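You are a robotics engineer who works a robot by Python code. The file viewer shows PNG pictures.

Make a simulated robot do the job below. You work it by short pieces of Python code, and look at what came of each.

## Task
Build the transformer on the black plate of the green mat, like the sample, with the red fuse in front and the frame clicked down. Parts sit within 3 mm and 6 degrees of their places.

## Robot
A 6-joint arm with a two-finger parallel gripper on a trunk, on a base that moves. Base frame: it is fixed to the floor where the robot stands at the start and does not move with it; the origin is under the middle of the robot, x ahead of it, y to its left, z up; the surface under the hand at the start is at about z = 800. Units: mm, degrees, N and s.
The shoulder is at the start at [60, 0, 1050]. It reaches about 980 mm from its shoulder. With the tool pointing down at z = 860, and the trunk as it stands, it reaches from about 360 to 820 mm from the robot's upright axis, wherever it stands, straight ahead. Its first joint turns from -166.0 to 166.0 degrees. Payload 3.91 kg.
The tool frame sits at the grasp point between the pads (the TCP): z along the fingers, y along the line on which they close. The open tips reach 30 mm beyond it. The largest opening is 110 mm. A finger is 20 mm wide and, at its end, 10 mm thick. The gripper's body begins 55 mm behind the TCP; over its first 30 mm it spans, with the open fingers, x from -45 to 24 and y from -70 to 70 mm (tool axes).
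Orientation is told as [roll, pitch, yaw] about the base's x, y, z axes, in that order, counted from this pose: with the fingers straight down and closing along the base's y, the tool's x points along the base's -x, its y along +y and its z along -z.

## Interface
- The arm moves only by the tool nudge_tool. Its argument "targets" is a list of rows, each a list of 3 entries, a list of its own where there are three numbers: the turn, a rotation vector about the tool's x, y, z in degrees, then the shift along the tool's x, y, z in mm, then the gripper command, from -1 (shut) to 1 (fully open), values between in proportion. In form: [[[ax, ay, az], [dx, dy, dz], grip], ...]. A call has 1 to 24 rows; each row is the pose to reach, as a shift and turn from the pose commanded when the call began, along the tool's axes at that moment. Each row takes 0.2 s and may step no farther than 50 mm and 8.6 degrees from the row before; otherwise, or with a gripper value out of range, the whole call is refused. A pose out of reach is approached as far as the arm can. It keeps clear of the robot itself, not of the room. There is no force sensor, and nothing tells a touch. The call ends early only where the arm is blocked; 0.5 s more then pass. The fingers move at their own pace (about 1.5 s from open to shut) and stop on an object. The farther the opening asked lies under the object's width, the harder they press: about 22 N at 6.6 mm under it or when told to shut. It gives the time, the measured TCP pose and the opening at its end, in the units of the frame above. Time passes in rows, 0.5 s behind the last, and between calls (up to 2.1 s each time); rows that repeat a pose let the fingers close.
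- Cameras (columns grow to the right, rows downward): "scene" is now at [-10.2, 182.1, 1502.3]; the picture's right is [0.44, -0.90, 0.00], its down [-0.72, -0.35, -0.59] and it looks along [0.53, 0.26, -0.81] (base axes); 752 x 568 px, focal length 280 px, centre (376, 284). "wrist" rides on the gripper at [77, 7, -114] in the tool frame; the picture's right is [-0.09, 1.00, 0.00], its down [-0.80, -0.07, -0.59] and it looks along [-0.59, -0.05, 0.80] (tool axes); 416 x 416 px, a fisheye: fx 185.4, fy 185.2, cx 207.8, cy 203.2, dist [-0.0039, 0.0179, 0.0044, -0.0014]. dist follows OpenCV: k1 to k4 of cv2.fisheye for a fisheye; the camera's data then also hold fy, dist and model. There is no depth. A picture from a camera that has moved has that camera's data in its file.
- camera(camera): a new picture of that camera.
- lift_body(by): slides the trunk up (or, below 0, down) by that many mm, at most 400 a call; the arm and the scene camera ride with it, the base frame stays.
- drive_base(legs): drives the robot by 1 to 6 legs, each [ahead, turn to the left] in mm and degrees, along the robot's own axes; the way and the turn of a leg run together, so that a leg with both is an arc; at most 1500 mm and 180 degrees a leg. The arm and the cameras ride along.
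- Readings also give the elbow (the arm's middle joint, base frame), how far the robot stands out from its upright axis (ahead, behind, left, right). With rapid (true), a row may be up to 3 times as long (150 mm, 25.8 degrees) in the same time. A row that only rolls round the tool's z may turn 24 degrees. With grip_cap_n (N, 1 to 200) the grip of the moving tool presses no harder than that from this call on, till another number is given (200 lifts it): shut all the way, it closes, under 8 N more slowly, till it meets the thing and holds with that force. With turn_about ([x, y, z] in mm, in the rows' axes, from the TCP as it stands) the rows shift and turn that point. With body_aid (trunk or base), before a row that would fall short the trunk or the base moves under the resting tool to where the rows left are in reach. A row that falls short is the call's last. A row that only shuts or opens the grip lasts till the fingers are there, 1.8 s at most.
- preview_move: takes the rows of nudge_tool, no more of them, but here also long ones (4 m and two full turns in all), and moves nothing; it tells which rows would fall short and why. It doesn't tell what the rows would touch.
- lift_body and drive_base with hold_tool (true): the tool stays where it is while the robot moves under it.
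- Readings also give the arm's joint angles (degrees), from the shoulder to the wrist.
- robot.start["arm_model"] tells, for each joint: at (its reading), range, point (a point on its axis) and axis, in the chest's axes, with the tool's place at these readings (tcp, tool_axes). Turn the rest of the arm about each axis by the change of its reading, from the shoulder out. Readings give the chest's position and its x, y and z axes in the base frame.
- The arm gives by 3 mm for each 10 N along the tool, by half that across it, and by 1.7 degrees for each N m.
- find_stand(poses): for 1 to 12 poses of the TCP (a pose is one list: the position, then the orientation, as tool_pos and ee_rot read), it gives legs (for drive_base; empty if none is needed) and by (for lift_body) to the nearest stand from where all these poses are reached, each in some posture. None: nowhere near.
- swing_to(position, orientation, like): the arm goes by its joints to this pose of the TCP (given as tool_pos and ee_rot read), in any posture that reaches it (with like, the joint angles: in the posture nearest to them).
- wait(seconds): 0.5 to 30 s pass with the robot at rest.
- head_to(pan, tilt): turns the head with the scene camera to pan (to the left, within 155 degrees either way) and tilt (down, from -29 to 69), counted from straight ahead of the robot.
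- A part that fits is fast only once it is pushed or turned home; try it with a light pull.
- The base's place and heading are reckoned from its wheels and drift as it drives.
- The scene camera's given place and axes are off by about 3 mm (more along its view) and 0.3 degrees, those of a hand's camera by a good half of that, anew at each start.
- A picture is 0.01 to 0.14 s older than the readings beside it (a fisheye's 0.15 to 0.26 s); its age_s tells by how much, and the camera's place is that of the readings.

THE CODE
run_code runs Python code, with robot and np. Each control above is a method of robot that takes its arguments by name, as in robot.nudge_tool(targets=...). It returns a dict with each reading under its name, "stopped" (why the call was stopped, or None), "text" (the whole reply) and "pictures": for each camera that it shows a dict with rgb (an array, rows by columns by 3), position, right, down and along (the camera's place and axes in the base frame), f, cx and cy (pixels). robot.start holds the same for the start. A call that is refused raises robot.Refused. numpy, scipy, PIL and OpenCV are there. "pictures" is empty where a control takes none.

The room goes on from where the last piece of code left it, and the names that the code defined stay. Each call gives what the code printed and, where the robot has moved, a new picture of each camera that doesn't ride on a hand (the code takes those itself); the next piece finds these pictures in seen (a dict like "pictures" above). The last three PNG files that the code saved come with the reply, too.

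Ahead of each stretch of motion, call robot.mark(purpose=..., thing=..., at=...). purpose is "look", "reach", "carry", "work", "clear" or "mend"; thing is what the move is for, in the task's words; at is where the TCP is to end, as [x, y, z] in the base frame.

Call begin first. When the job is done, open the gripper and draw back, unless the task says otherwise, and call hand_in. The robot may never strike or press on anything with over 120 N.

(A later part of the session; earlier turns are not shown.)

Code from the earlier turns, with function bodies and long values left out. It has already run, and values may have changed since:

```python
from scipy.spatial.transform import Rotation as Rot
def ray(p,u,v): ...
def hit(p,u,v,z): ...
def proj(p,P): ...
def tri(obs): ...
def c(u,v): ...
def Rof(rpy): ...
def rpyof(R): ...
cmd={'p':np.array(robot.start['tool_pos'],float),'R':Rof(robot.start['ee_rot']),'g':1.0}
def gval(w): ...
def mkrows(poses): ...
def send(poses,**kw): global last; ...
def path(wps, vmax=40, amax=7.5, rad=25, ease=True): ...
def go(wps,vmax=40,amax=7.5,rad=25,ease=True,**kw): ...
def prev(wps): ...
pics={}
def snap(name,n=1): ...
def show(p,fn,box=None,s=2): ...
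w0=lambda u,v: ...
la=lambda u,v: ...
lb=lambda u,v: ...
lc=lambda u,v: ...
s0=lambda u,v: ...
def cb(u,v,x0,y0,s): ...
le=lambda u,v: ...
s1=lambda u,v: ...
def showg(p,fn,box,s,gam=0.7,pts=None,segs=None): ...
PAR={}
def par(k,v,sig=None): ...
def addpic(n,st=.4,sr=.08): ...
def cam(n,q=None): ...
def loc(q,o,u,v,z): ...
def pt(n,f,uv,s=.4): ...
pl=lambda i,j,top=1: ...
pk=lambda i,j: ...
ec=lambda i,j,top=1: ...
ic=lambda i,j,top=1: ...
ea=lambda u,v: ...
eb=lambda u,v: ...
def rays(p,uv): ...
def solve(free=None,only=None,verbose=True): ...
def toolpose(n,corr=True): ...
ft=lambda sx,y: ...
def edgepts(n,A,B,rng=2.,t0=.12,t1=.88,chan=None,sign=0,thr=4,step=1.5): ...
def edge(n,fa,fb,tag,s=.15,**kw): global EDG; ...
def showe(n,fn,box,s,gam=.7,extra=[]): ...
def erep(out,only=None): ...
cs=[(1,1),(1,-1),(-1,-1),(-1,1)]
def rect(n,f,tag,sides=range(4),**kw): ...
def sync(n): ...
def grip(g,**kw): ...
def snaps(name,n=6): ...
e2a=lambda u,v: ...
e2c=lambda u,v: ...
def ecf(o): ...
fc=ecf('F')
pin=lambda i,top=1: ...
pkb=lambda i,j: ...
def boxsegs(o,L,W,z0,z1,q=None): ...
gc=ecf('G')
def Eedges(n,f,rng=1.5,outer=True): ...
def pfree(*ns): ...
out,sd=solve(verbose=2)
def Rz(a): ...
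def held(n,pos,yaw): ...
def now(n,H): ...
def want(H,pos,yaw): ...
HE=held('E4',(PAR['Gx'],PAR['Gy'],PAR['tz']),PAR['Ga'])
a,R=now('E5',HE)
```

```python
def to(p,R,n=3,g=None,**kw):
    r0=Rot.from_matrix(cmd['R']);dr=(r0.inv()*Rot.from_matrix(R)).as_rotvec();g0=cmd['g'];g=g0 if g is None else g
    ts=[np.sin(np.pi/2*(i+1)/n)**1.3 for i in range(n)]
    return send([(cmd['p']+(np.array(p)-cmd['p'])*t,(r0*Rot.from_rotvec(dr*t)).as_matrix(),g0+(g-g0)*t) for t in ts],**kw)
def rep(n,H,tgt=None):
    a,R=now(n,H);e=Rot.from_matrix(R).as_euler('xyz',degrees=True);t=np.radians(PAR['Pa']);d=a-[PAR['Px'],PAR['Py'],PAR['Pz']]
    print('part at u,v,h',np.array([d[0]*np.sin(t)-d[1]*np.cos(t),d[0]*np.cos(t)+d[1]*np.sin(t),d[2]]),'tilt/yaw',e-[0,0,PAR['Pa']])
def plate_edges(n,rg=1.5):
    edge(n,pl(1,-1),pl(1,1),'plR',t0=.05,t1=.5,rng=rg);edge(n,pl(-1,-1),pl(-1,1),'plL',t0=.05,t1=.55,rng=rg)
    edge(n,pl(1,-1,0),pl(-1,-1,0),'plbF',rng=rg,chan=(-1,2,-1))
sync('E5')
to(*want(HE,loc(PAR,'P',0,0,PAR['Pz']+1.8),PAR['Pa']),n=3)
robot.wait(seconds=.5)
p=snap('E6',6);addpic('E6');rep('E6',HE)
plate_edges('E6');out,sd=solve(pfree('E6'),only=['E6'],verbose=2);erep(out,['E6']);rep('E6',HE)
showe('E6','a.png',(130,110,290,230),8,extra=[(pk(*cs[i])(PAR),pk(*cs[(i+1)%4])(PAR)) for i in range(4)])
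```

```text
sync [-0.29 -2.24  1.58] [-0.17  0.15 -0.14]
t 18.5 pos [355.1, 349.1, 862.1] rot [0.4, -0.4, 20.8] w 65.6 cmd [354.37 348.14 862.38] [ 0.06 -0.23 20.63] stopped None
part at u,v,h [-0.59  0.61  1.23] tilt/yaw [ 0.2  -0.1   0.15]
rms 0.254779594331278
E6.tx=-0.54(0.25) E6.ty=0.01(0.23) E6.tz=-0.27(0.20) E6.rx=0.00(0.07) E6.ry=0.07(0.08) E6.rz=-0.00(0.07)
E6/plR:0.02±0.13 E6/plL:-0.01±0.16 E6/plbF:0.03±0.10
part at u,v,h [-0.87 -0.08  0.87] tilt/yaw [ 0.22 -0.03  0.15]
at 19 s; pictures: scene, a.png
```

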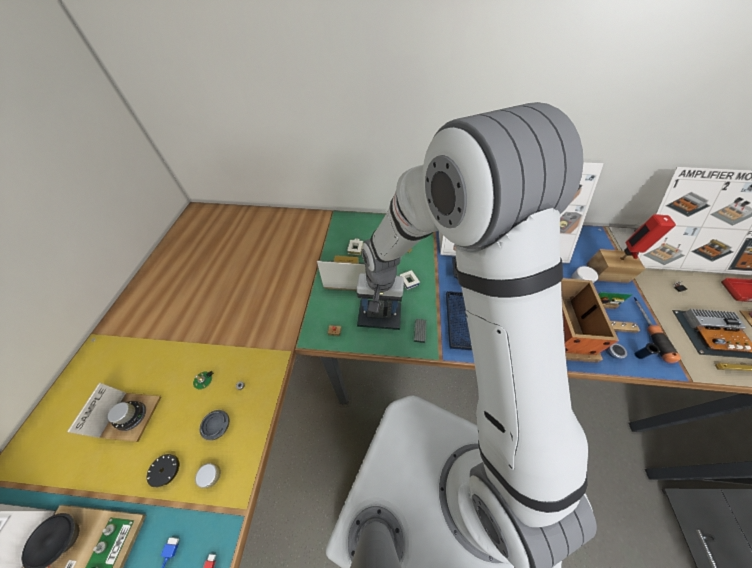

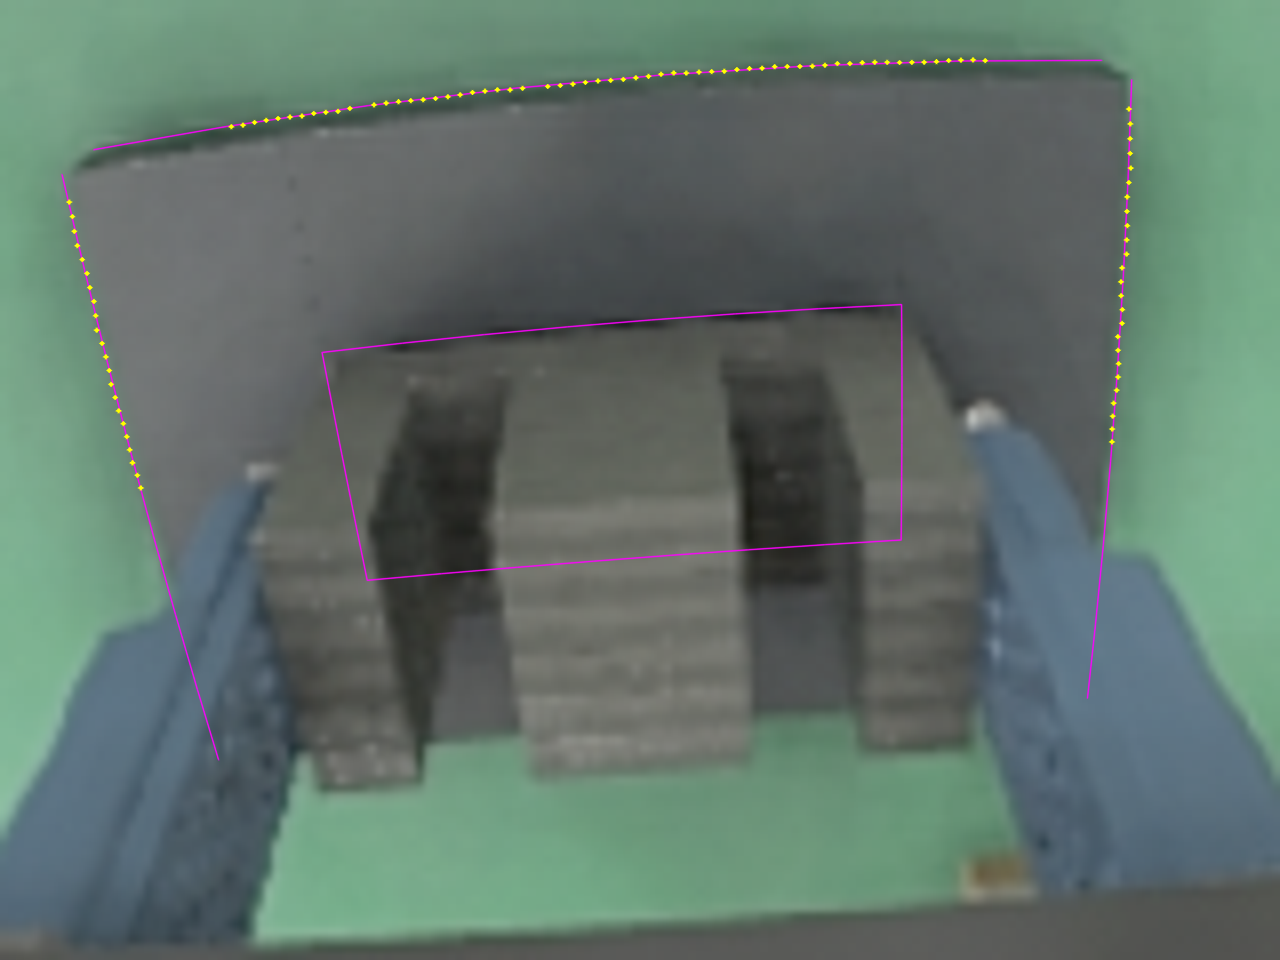

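```python
def uvz(u,v,z):
    t=np.radians(PAR['Pa']);return np.array([u*np.sin(t)+v*np.cos(t),-u*np.cos(t)+v*np.sin(t),z])
def rel(steps,**kw):
    p0=cmd['p'].copy();return send([(p0+uvz(*s[:3]),cmd['R'],s[3] if len(s)>3 else cmd['g']) for s in steps],**kw)
sync('E6')
rel([(.9,.1,0),(.9,.1,-.8),(.9,.1,-3),(.9,.1,-5.2)])
p=snap('E7',6);addpic('E7');rep('E7',HE)
plate_edges('E7');out,sd=solve(pfree('E7'),only=['E7'],verbose=2);erep(out,['E7']);rep('E7',HE)
showe('E7','a.png',(130,110,290,230),8,extra=[(pk(*cs[i])(PAR),pk(*cs[(i+1)%4])(PAR)) for i in range(4)])
```

```text
sync [-0.34  0.59 -0.93] [ 0.22 -0.03  0.15]
t 20.5 pos [356.2, 346.9, 857.2] rot [0.3, -0.2, 20.7] w 65.6 cmd [354.44 347.92 856.25] [ 0.29 -0.26 20.78] stopped None
part at u,v,h [-0.24  0.38 -3.28] tilt/yaw [ 0.31 -0.03  0.11]
rms 0.25487802170083257
E7.tx=0.02(0.21) E7.ty=-0.33(0.24) E7.tz=-0.23(0.19) E7.rx=-0.04(0.07) E7.ry=0.00(0.07) E7.rz=-0.02(0.07)
E7/plR:0.01±0.19 E7/plL:-0.03±0.15 E7/plbF:0.01±0.12
part at u,v,h [ 0.2   0.25 -3.52] tilt/yaw [ 0.28 -0.02  0.09]
at 21 s; pictures: scene, a.png
```

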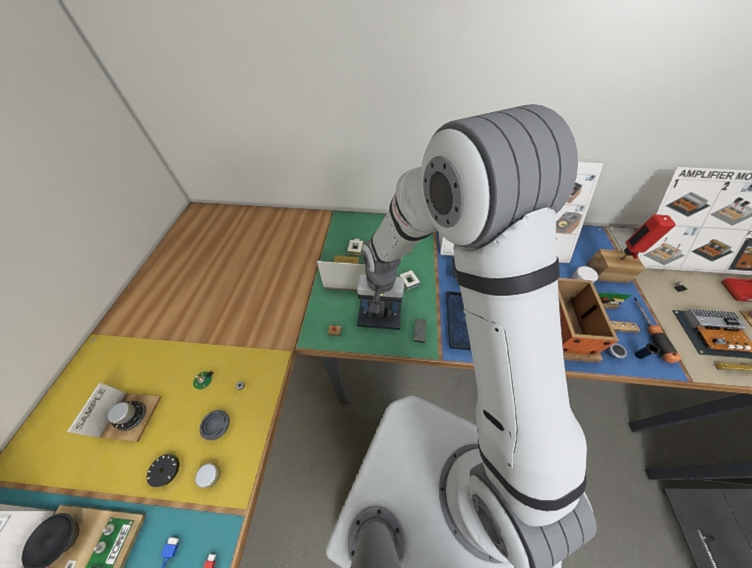

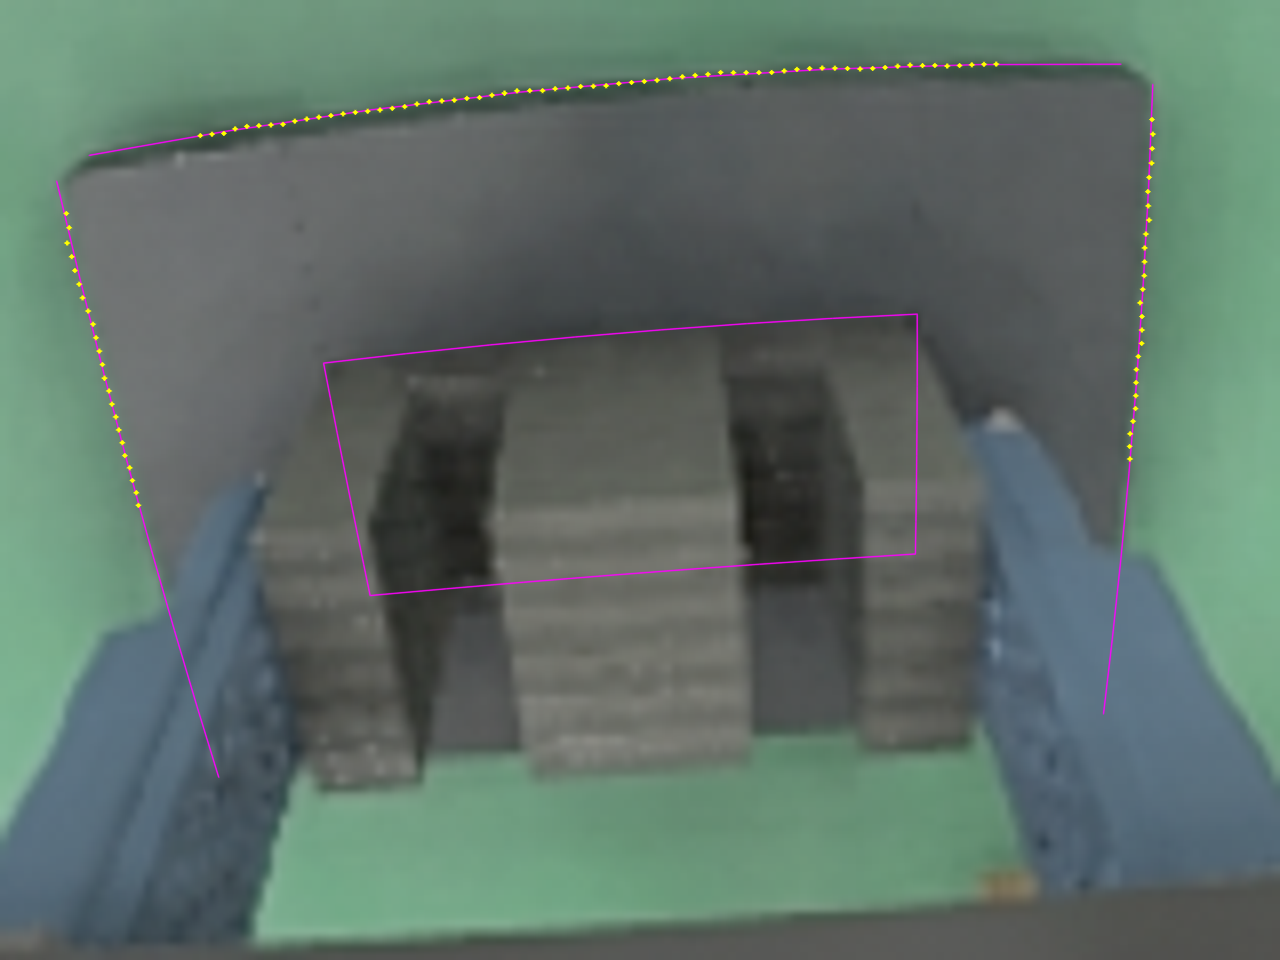

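```python
cS,cW,cL=cam('S0'),cam('W0'),cam('L1')
for nm,o in {'FR':[(cS,*s0(487,367)),(cW,*w0(652,748))],'FL':[(cS,*s0(404,363)),(cW,*w0(714,730)),(cL,*cb(615,562,105,160,12))],'BR':[(cS,*s0(501,306)),(cW,*w0(645,850))],'BL':[(cS,*s0(421,297)),(cW,*w0(706,822))]}.items():print(nm,*tri(o))
print(tri([(cam('S1'),*s1(722,172)),(cL,*la(752,450))]),tri([(cW,*w0(745,643)),(cL,*la(315,635))]))
prev([((430,390,975),55,1),((562,527,885),111,1),((562,535,833),111,1),((562,535,833),201,1),((355,348,850),60,1),((355,348,850),-69,1)])
```

```text
FR [535.09 501.61 817.24] [array([0.1, 0.7]), array([0.5, 0.8])]
FL [521.94 547.14 815.18] [array([-0. ,  0.1]), array([0.1, 0.4]), array([ 0.4, -0.3])]
BR [584.15 518.55 816.17] [array([-0., -0.]), array([-0., -0.])]
BL [567.76 561.31 817.7 ] [array([0. , 0.3]), array([0.2, 0.3])]
(array([414.63, 421.56, 923.81]), [array([-0., -0.]), array([ 0. , -0.1])]) (array([469.36, 476.06, 868.33]), [array([-0.,  0.]), array([ 0.1, -0. ])])
would fall short: row 4, 5 (row 4: joint 6 at its end (1 is at the shoulder); short by 1.0 mm and 33.0 degrees; another posture of the arm reaches the last pose; with body_aid the robot looks for a place from which the rows are in reach)
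at 21 s; pictures: scene
```

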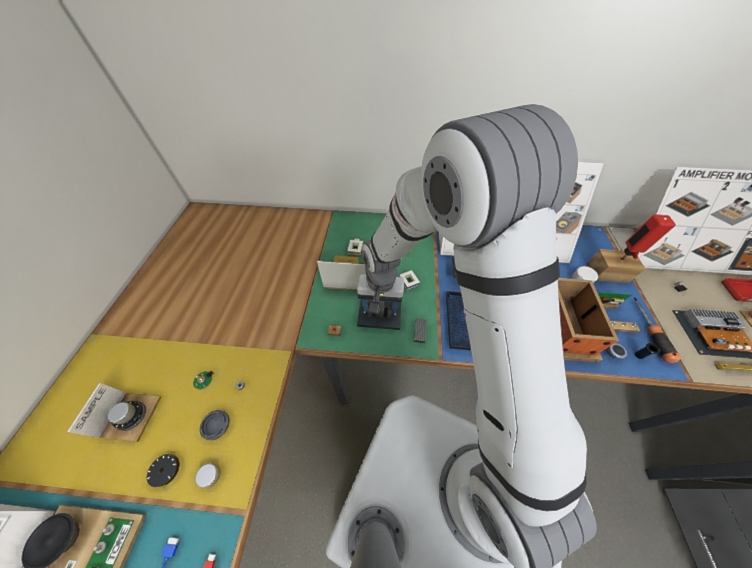

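```python
robot.mark(purpose='clear',thing='E core',at=[354.5,348,905])
grip(gval(80))
robot.mark(purpose='reach',thing='yellow coil',at=[552,532,834])
go([((354.5,348,915),21,None),((425,385,978),52,None),((550,515,955),100,gval(84)),((556,528,885),108,gval(84))],rad=45)
robot.wait(seconds=.5)
p=snap('Y1',6);addpic('Y1');showg(p,'a.png',(0,0,416,260),3,.8)
showg(p,'b.png',(150,110,270,200),10,.9)
```

```text
t 21.3 pos [355.7, 349.8, 856.4] rot [0.2, -0.1, 20.7] w 79.6 cmd [354.44 347.92 856.25] [ 0.29 -0.26 20.78] stopped None
t 24.9 pos [556.9, 526.9, 884.7] rot [-0.2, 0.1, 108.0] w 84.0 cmd [556. 528. 885.] [  0.   0. 108.] stopped None
at 25 s; pictures: scene, a.png, b.png
```

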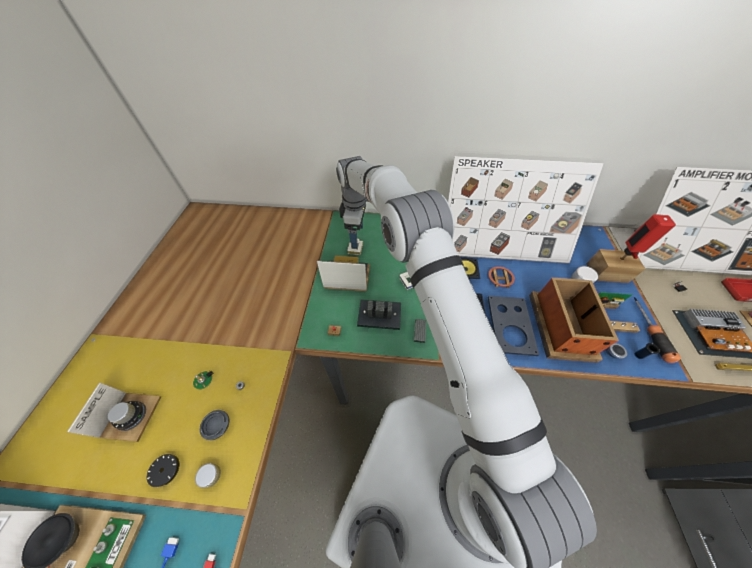

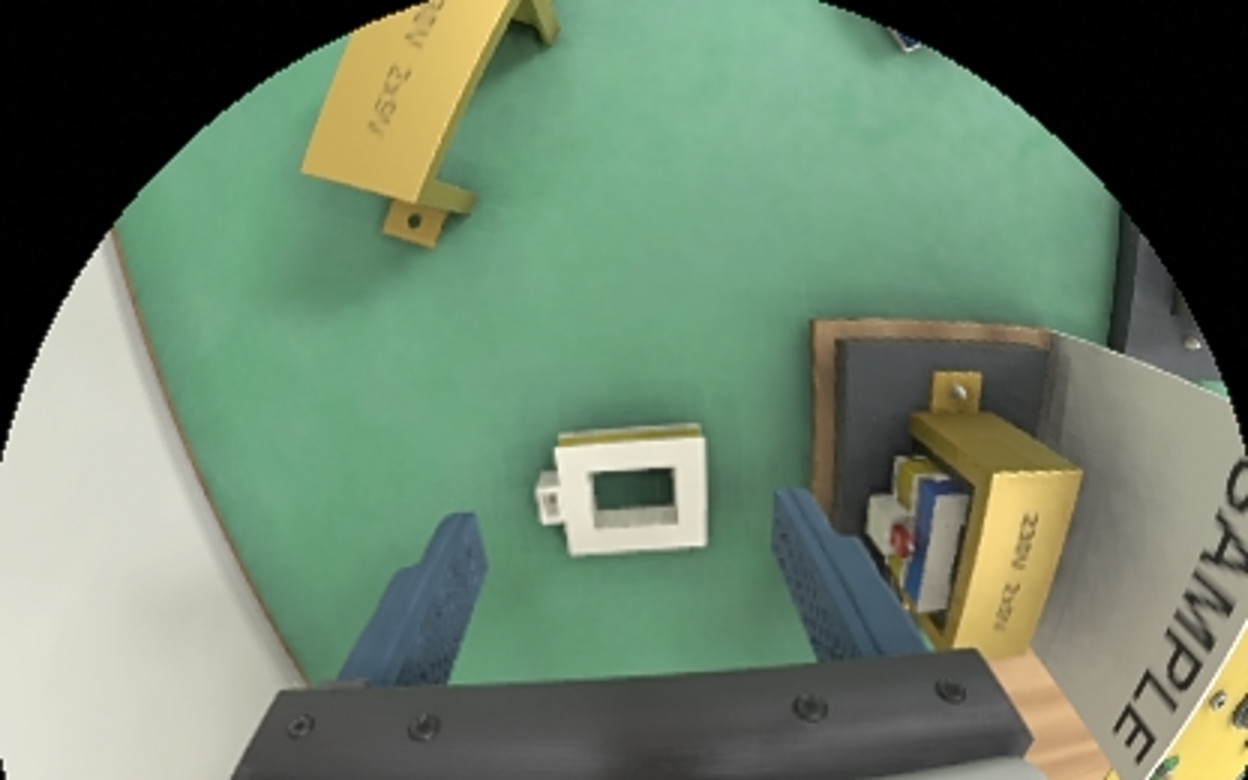

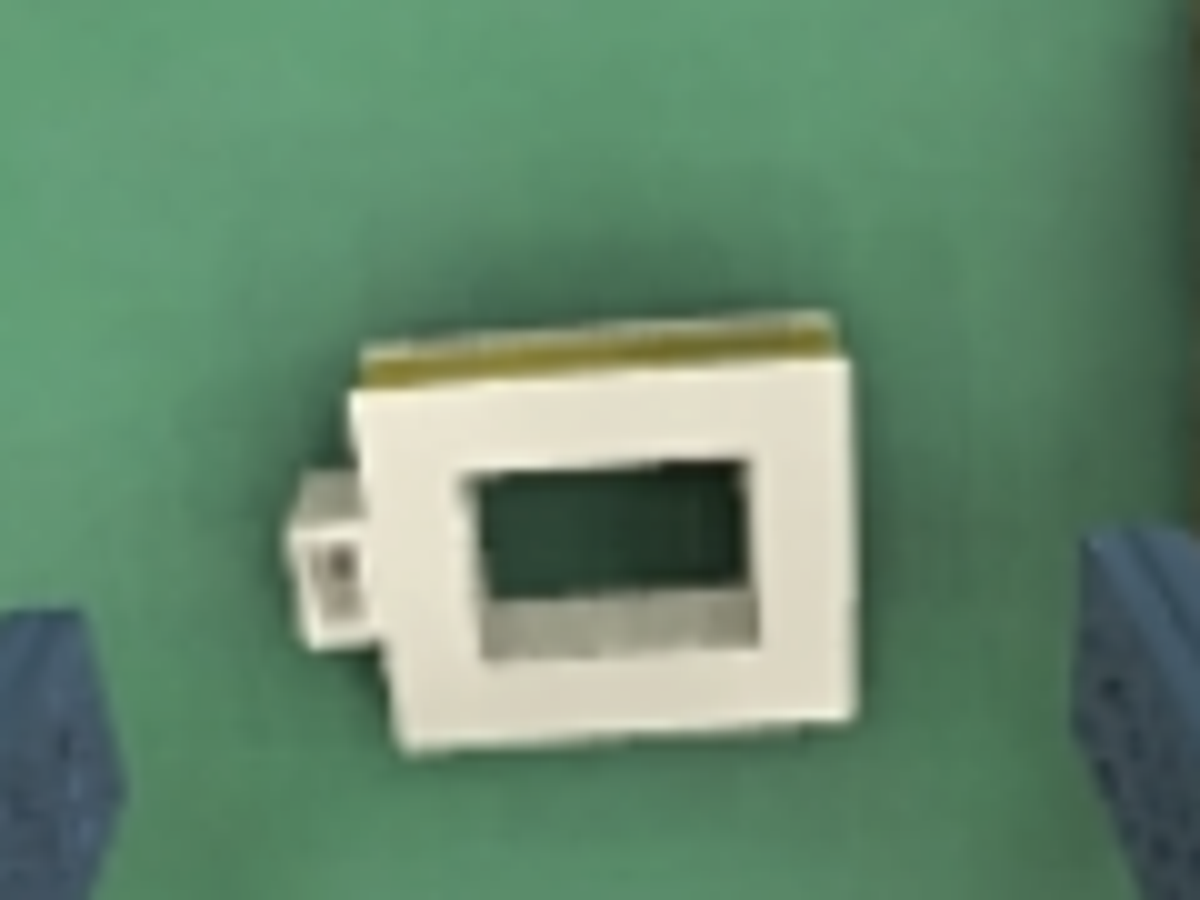

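```python
p=pics['Y1'];showg(p,'a.png',(265,100,370,225),10,.8)
showg(p,'c.png',(90,0,195,90),10,.8)
yb=lambda u,v:cb(u,v,150,110,10)
for k,v in dict(Yx=552,Yy=532,Ya=18,BU=43,BV=52,BH=16,HU=23.5,HV=31.5,SU=15,SV=8,SH=15).items():par(k,v)
def bob(o,z0=lambda q:q['tz']):
    out=lambda i,j,top=1:(lambda q:loc(q,o,i*q['BU']/2,j*q['BV']/2,z0(q)+top*q['BH']))
    hole=lambda i,j,top=1:(lambda q:loc(q,o,i*q['HU']/2,j*q['HV']/2,z0(q)+top*q['BH']))
    sock=lambda i,j,top=1:(lambda q:loc(q,o,i*q['SU']/2,q['BV']/2+(j+1)/2*q['SV'],z0(q)+top*q['SH']))
    return out,hole,sock
yo,yh,ys=bob('Y')
for f,uv in [(yo(1,1),(349,390)),(yo(1,-1),(852,357)),(yo(-1,-1),(858,720)),(yo(-1,1),(402,754)),(yo(1,1,0),(362,347)),(yo(1,-1,0),(835,312)),(yh(1,1),(458,474)),(yh(1,-1),(752,457)),(yh(-1,-1),(761,646)),(yh(-1,1),(482,662)),(yh(-1,1,0),(490,602)),(yh(-1,-1,0),(752,586)),(ys(1,1),(284,525)),(ys(-1,1),(308,652)),(ys(1,1,0),(303,472))]:pt('Y1',f,yb(*uv),.4)
for f,uv in [(yo(1,-1),(652,748)),(yo(-1,-1),(714,730)),(yo(1,1),(645,850)),(yo(-1,1),(706,822))]:pt('W0',f,w0(*uv),.8)
pt('L1',yo(-1,-1),cb(615,562,105,160,12),.5)
# blue coil
for k,v in dict(Bx=502,By=318,Ba=51).items():par(k,v)
bo,bh,_=bob('B')
for f,uv in [(bo(1,1),(668,307)),(bo(-1,1),(858,432)),(bo(-1,-1),(1030,196)),(bo(1,-1),(833,65)),(bh(1,1),(748,288)),(bh(-1,1),(848,347)),(bh(-1,-1),(946,210)),(bh(1,-1),(846,144)),(bh(1,1,0),(775,288)),(bh(1,-1,0),(862,162))]:pt('L1',f,lc(*uv),.4)
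for f,uv in [(bo(1,1),(366,727)),(bo(-1,1),(432,652)),(bo(-1,-1),(362,559)),(bo(1,-1),(295,639))]:pt('W0',f,w0(*uv),.6)
fr=['Yx','Yy','Ya','BU','BV','BH','HU','HV','SU','SV','SH','Bx','By','Ba']
solve(fr,only=['Y1','W0','L1'])
rect('Y1',yo,'Yo',[0,1,2],rng=1.2);edge('Y1',yo(1,1),yo(-1,1),'YoB1',t0=.05,t1=.28,rng=1.2);edge('Y1',yo(1,1),yo(-1,1),'YoB2',t0=.74,t1=.95,rng=1.2)
rect('Y1',yh,'Yh',[0,1,2],rng=1.2);rect('Y1',lambda i,j:yh(i,j,0),'Yhb',[2],rng=1.2);rect('Y1',ys,'Ys',[2,3],rng=1.2)
rect('L1',bo,'Bo',[0,1,3],rng=1.2);rect('L1',bh,'Bh',[1,2],rng=1.2)
out,sd=solve(fr+pfree('Y1'),only=['Y1','W0','L1']);erep(out,['Y1','W0','L1'])
showe('Y1','b.png',(165,125,255,195),12)
```

```text
rms 0.642465684719877
Yx=552.36(0.14) Yy=537.59(0.22) Ya=17.66(0.27) BU=43.68(0.37) BV=51.88(0.32) BH=14.85(0.52) HU=22.46(0.34) HV=30.47(0.31) SU=15.42(0.60) SV=8.75(0.35) SH=15.58(0.90) Bx=505.53(0.23) By=317.11(0.20) Ba=50.78(0.42)
rms 0.5690863581737119
Yx=552.82(0.46) Yy=537.22(0.50) Ya=17.67(0.19) BU=43.44(0.18) BV=51.86(0.15) BH=15.20(0.29) HU=22.47(0.14) HV=30.15(0.19) SU=15.15(0.46) SV=8.63(0.18) SH=15.34(0.59) Bx=505.75(0.12) By=316.97(0.10) Ba=50.81(0.31)
L1/plR:0.00±0.13 L1/plF:-0.08±0.12 L1/plL:-0.19±0.18 L1/plB:-0.01±0.21 W0/plR:-0.05±0.10 W0/plF:-0.01±0.51 W0/plB:-0.20±0.47 L1/pkR:-0.12±0.05 L1/pkF:-0.08±0.15 L1/pkL:0.08±0.14 L1/pkB:-0.09±0.18 L1/IL:-0.04±0.13 L1/IB:0.01±0.11 Y1/YoR:0.02±0.10 Y1/YoF:-0.01±0.10 Y1/YoL:0.10±0.18 Y1/YoB1:-0.10±0.12 Y1/YoB2:0.10±0.09 Y1/YhR:0.03±0.16 Y1/YhF:0.08±0.28 Y1/YhL:-0.10±0.17 Y1/YhbL:0.01±0.11 Y1/YsL:0.03±0.14 Y1/YsB:0.01±0.12 L1/BoR:-0.10±0.04 L1/BoF:0.02±0.02 L1/BoB:-0.04±0.03 L1/BhF:-0.02±0.01 L1/BhL:0.05±0.04
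at 25 s; pictures: a.png, c.png, b.png
```

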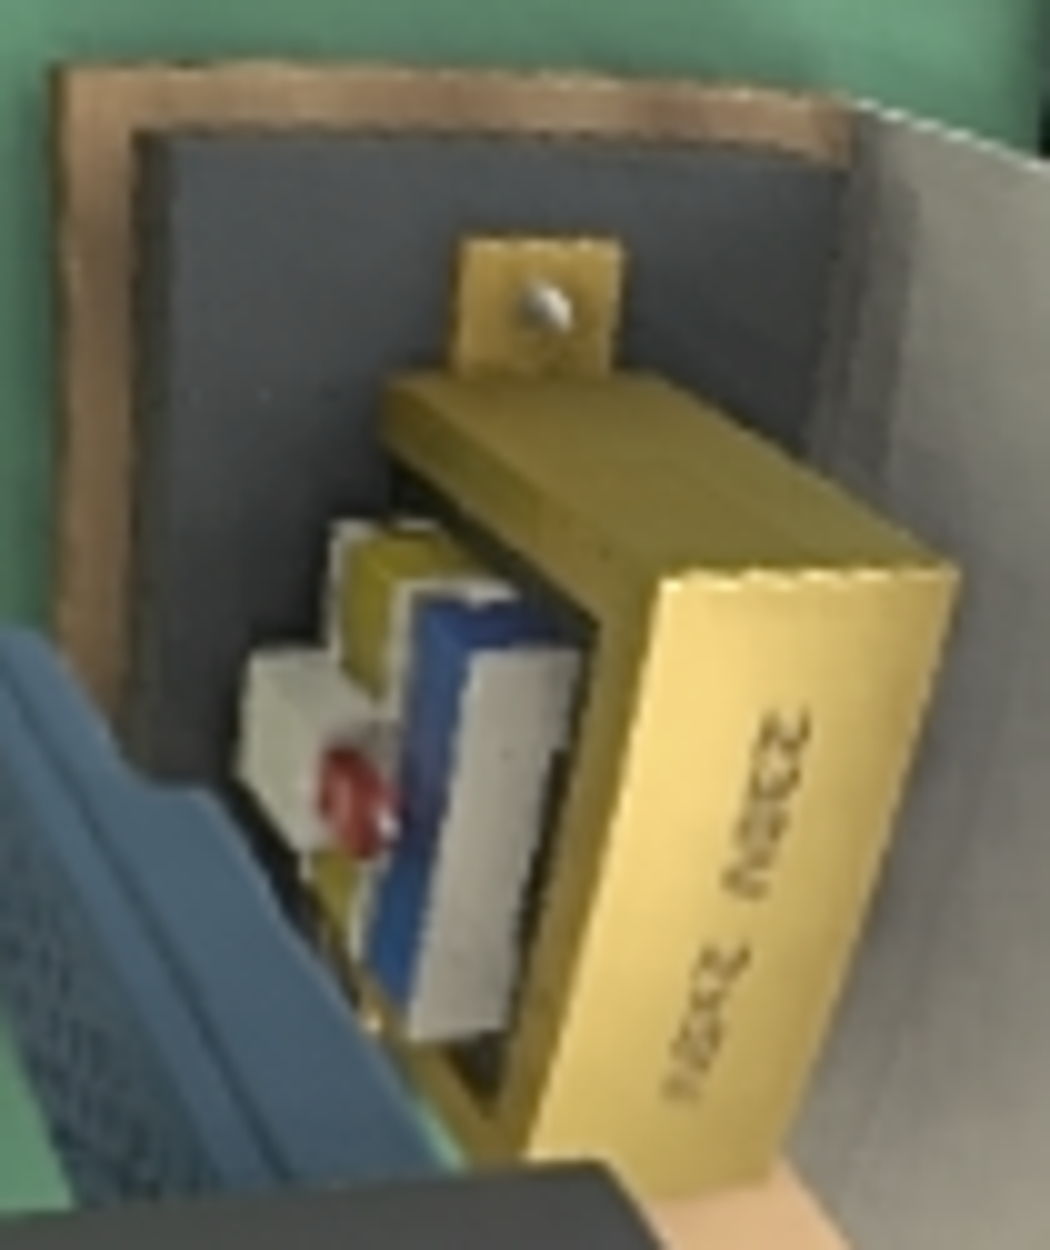

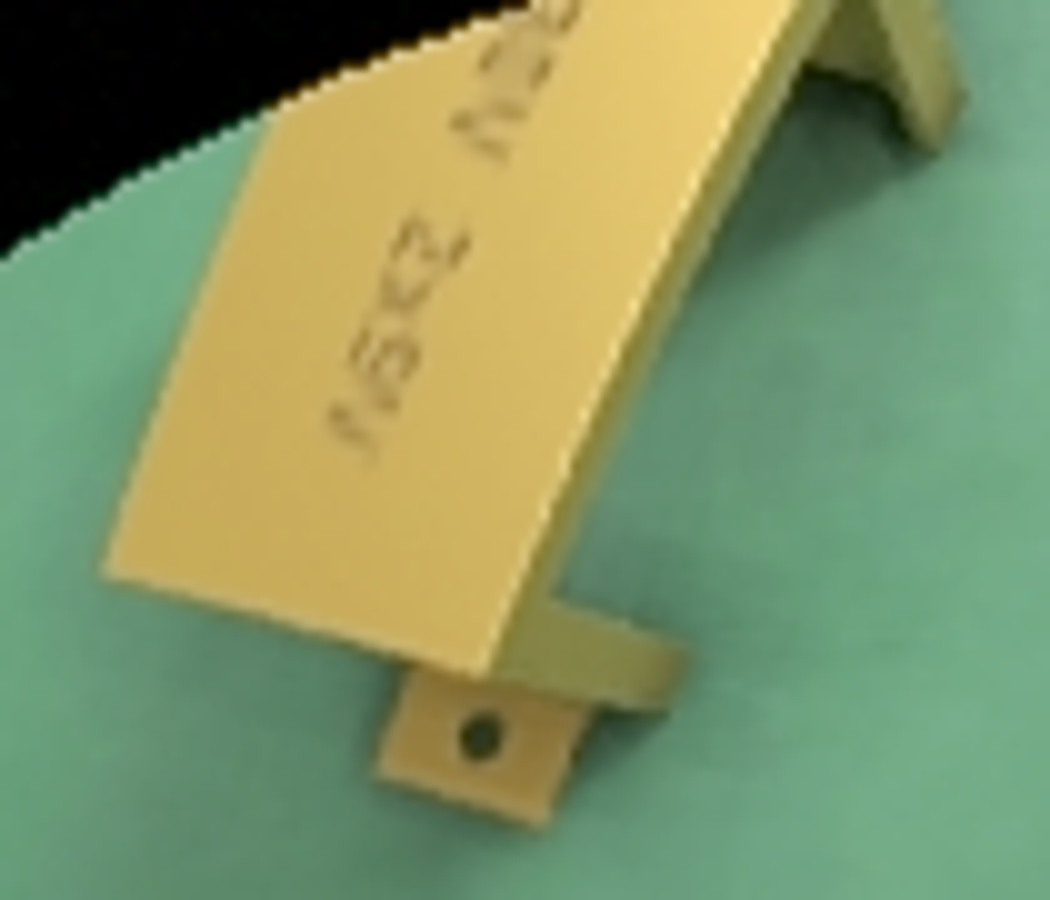

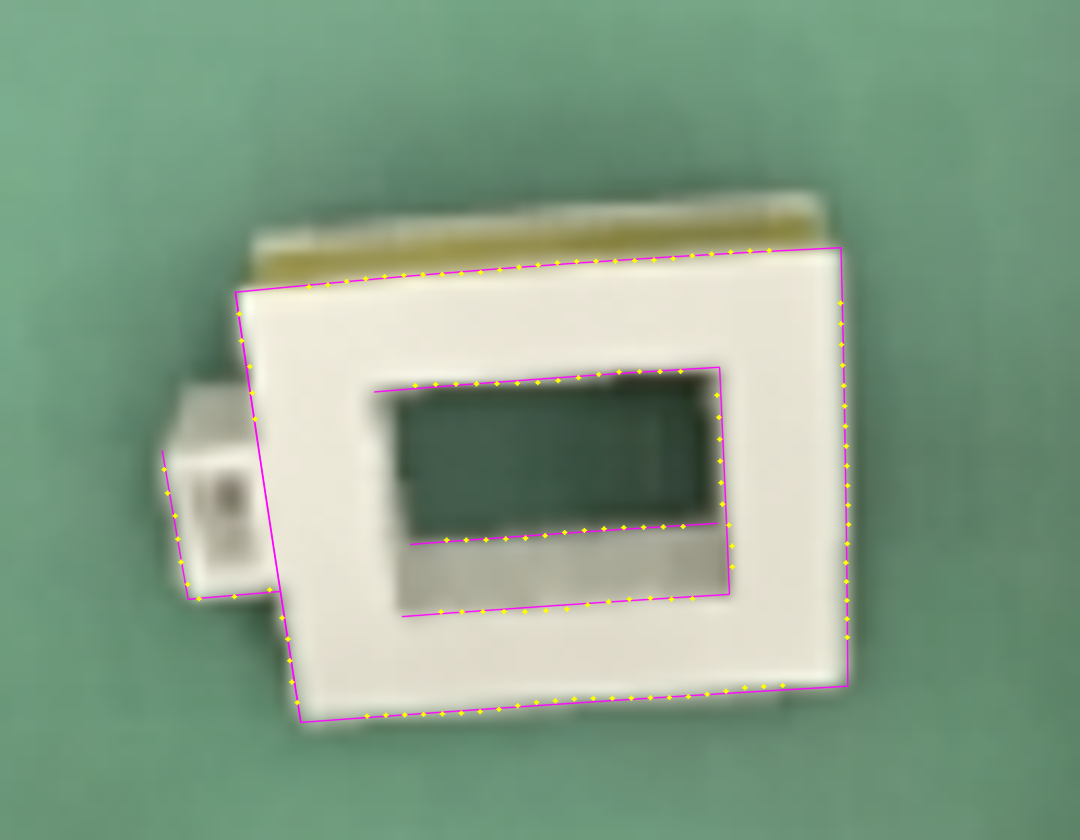

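```python
sync('Y1')
g=loc(PAR,'Y',0,PAR['SV']/2,831.0);print(g)
robot.mark(purpose='reach',thing='yellow coil',at=g.tolist())
go([((g[0],g[1],858),107.7,gval(76)),(g,107.7,gval(72))],vmax=18,rad=12)
grip(-1)
p=snap('Y2',6);addpic('Y2');showg(p,'a.png',(130,110,290,230),8,.9)
a,R=toolpose('Y2');print(a,rpyof(R))
```

```text
sync [ 1.58  0.32 -0.09] [-0.2   0.25 -0.14]
[556.93 538.53 831.  ]
t 27.0 pos [556.9, 538.1, 829.1] rot [0.1, -0.2, 107.9] w 72.4 cmd [556.93 538.53 831.  ] [  0.    0.  107.7] stopped None
t 28.0 pos [556.9, 538.0, 829.6] rot [0.1, -0.2, 107.9] w 59.5 cmd [556.93 538.53 831.  ] [  0.    0.  107.7] stopped None
[557.16 539.34 830.71] [  0.16  -0.25 107.86]
at 28 s; pictures: scene, a.png
```

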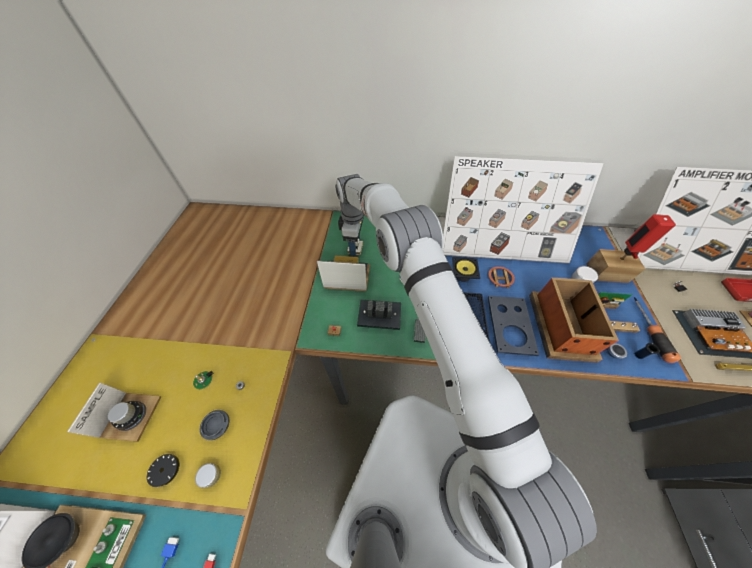

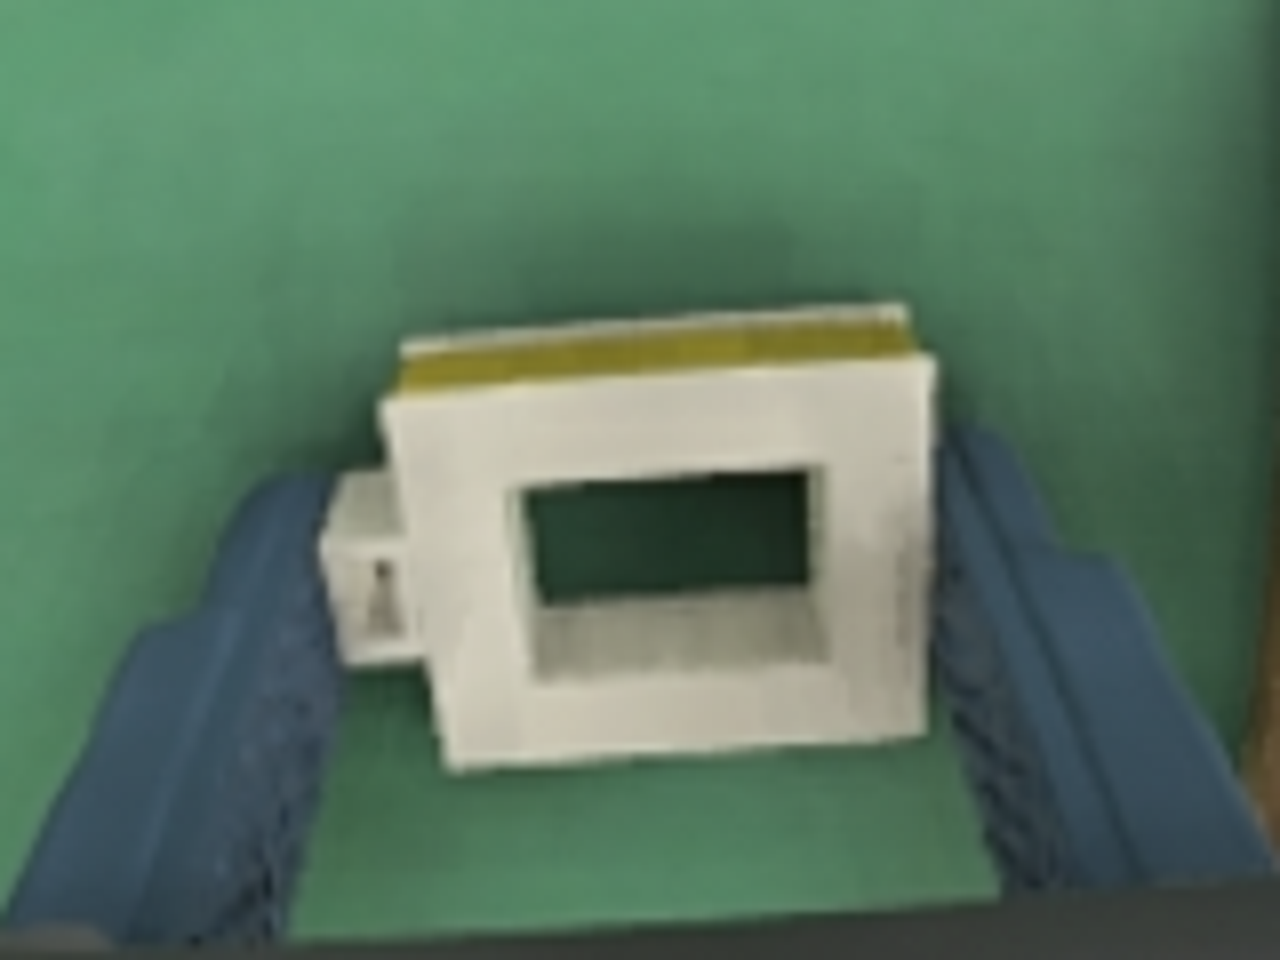

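```python
for k in 'xya':par('Z'+k,PAR['Y'+k])
zo,zh,zs=bob('Z')
def bobedges(n,o,h,s=None,rg=1.3,sides=(0,1,2)):
    rect(n,o,'o',sides,rng=rg);rect(n,h,'h',rng=rg);rect(n,lambda i,j:h(i,j,0),'hb',[2],rng=rg)
for rg in (2.2,1.2):
    bobedges('Y2',zo,zh,rg=rg);rect('Y2',zs,'s',[2,3],rng=rg)
    edge('Y2',zo(1,1),zo(-1,1),'oB1',t0=.05,t1=.28,rng=rg);edge('Y2',zo(1,1),zo(-1,1),'oB2',t0=.74,t1=.95,rng=rg)
    solve(['Zx','Zy','Za'],only=['Y2'],verbose=False)
rect('Y2',lambda i,j:zo(i,j,0),'ob',[0],rng=1.5,chan=(1,0,0))
out,sd=solve(fr+['Zx','Zy','Za']+pfree('Y1','Y2'),only=['Y1','Y2','W0','L1']);erep(out,['Y1','Y2','W0','L1'])
showe('Y2','a.png',(150,130,270,220),11,.9)
HY=held('Y2',(PAR['Zx'],PAR['Zy'],PAR['tz']),PAR['Za']);print(HY[0],Rot.from_matrix(HY[1]).as_euler('xyz',degrees=True))
Etop=PAR['Pz']-PAR['KD']+PAR['EH'];print(Etop)
tp,tR=want(HY,loc(PAR,'P',0,0,Etop+6),PAR['Pa']+180);print(tp,rpyof(tR))
```

```text
rms 0.5756144138393974
Yx=552.79(0.46) Yy=537.21(0.48) Ya=17.65(0.17) BU=43.65(0.13) BV=51.75(0.12) BH=15.13(0.16) HU=22.45(0.10) HV=29.78(0.13) SU=15.15(0.45) SV=8.69(0.13) SH=15.29(0.44) Bx=505.71(0.10) By=316.95(0.10) Ba=50.81(0.31) Zx=552.94(0.46) Zy=537.44(0.47) Za=17.48(0.17)
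L1/plR:0.00±0.13 L1/plF:-0.08±0.12 L1/plL:-0.19±0.18 L1/plB:-0.01±0.21 W0/plR:-0.05±0.10 W0/plF:-0.01±0.51 W0/plB:-0.20±0.47 L1/pkR:-0.12±0.05 L1/pkF:-0.08±0.15 L1/pkL:0.08±0.14 L1/pkB:-0.09±0.18 L1/IL:-0.04±0.13 L1/IB:0.01±0.11 Y1/YoR:0.11±0.10 Y1/YoF:-0.02±0.10 Y1/YoL:0.19±0.18 Y1/YoB1:-0.03±0.12 Y1/YoB2:0.16±0.09 Y1/YhR:0.01±0.16 Y1/YhF:-0.06±0.28 Y1/YhL:-0.11±0.17 Y1/YhbL:0.03±0.11 Y1/YsL:0.03±0.14 Y1/YsB:0.01±0.12 L1/BoR:-0.06±0.04 L1/BoF:0.02±0.02 L1/BoB:-0.11±0.03 L1/BhF:-0.11±0.01 L1/BhL:0.07±0.04 Y2/oR:-0.13±0.08 Y2/oF:0.23±0.19 Y2/oL:-0.04±0.20 Y2/hR:0.06±0.15 Y2/hF:-0.05±0.48 Y2/hL:-0.08±0.19 Y2/hB:0.33±0.39 Y2/hbL:-0.00±0.14 Y2/sL:-0.00±0.08 Y2/sB:-0.00±0.10 Y2/oB1:0.02±0.21 Y2/oB2:0.05±0.10 Y2/obR:-0.02±0.15
[ 0.65  4.45 33.13] [179.76   0.18 -89.62]
849.5112044087288
[350.62 346.16 888.63] [  0.18  -0.24 -68.84]
at 28 s; pictures: a.png
```

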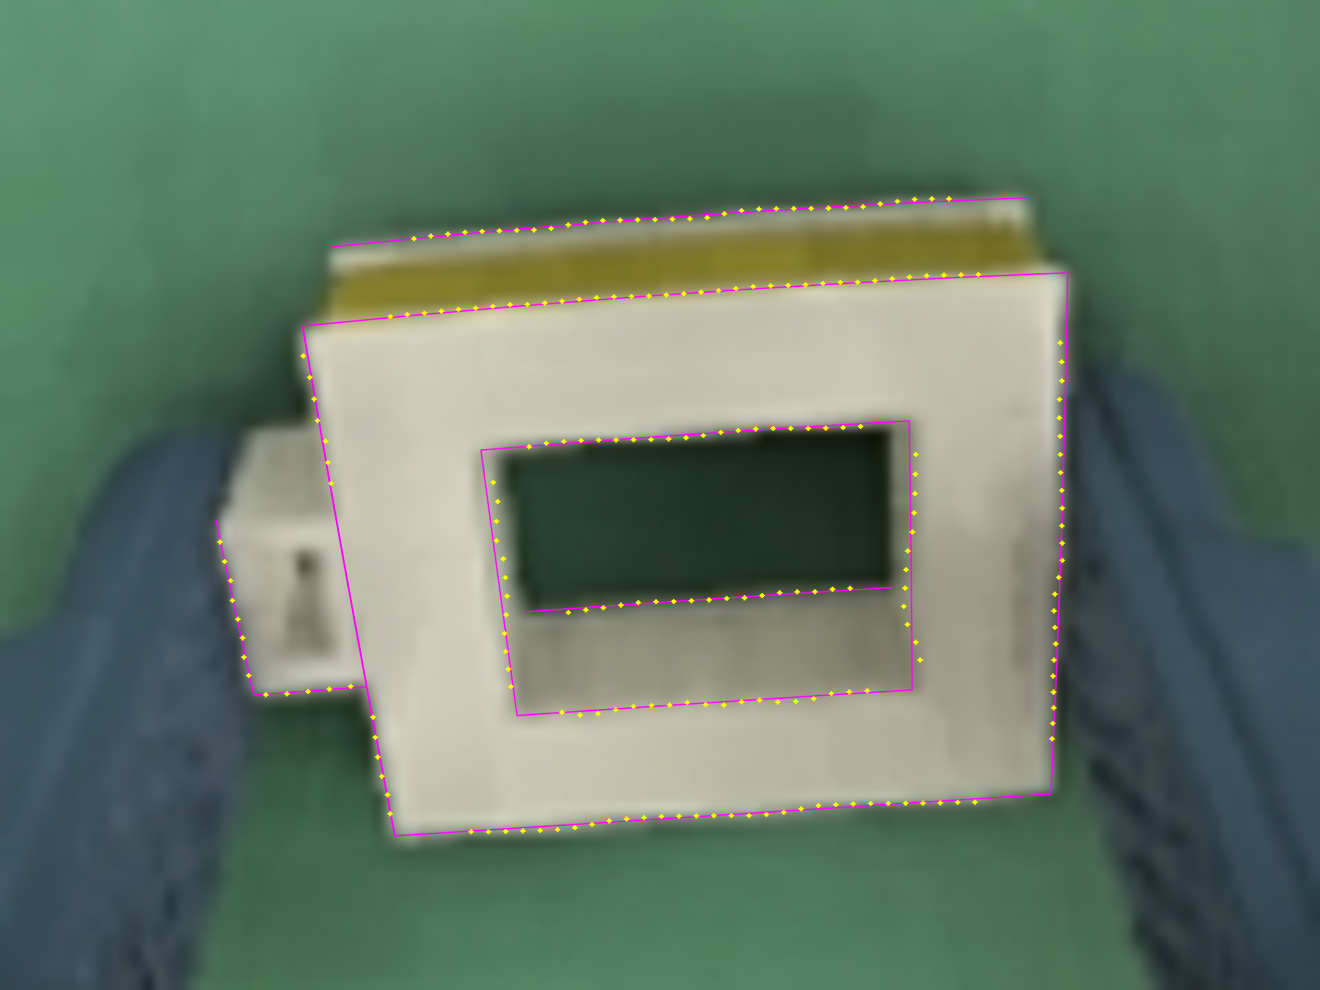

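```python
sync('Y2')
for vm,am in ((45,8.3),(48,8.5)):
    ps=path([((557.2,539,880),97,None),((545,480,935),62,None),((490,350,945),0,None),((tp[0],tp[1],925),-58,None),((tp[0],tp[1],905),rpyof(tR),None)],vm,am,45)
    print(len(ps))
    if len(ps)<=24:break
if len(ps)>24:
    ps=path([((557.2,539,880),94,None),((545,480,935),62,None),((490,350,945),0,None),((tp[0],tp[1],925),-60,None),((tp[0],tp[1],905),rpyof(tR),None)],48,8.5,45);print(len(ps))
for q in ps:print(q[0],round(rpyof(q[1])[2],1),round(np.linalg.norm(q[0][:2]-[414,421])))
```

```text
sync [0.19 0.79 0.17] [ 0.18 -0.24  0.16]
23
[557.16 539.19 851.29] 103.4 186
[555.99 533.24 877.82] 95.2 181
[553.64 521.8  894.65] 87.1 172
[550.9  508.58 908.33] 79.0 163
[547.43 494.37 919.47] 70.8 152
[542.92 479.36 927.87] 62.7 142
[537.43 463.61 933.74] 54.5 131
[531.04 447.18 937.25] 46.4 120
[523.92 430.18 938.83] 38.2 110
[516.7  413.11 940.15] 30.1 103
[509.48 396.03 941.46] 22.0 99
[501.61 379.82 942.56] 13.8 97
[491.37 366.78 942.87] 5.7 94
[478.58 357.16 942.32] -2.5 91
[463.13 351.1  940.89] -10.6 85
[444.91 348.76 938.53] -18.8 79
[425.34 348.22 935.72] -26.9 74
[405.77 347.68 932.91] -35.1 74
[386.34 347.14 930.02] -43.2 79
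[368.4  346.65 926.2 ] -51.3 87
[353.96 346.25 920.19] -59.5 96
[350.62 346.16 910.26] -66.0 98
[350.62 346.16 905.  ] -68.8 98
at 28 s; pictures: none, as the robot has not moved
```

```python
robot.mark(purpose='carry',thing='yellow coil',at=[350.6,346.2,850])
send(ps)
robot.wait(seconds=.5)
p=snap('Y3',6);addpic('Y3');rep('Y3',HY)
def Esegs(o='P',z0=None):
    z0=PAR['Pz']-PAR['KD'] if z0 is None else z0;s=[]
    for u0,u1 in((-33,-22),(-11,11),(22,33)):
        P_=[loc(PAR,o,u,v,z0+PAR['EH']) for u,v in((u0,-15),(u1,-15),(u1,15),(u0,15))]
        s+=[(P_[i],P_[(i+1)%4]) for i in range(4)]
    return s
plsegs=lambda:[(pl(*cs[i])(PAR),pl(*cs[(i+1)%4])(PAR)) for i in range(4)]
showg(cam('Y3'),'a.png',(130,80,290,230),8,.7,segs=Esegs()+plsegs());showg(p,'b.png',(130,80,290,230),8,.7)
```

```text
t 33.3 pos [349.9, 345.7, 903.8] rot [0.4, -0.1, -68.9] w 59.5 cmd [350.62 346.16 905.  ] [  0.18  -0.24 -68.84] stopped None
part at u,v,h [-0.74 -1.26 61.59] tilt/yaw [  -0.21    0.29 -179.96]
at 34 s; pictures: scene, a.png, b.png
```

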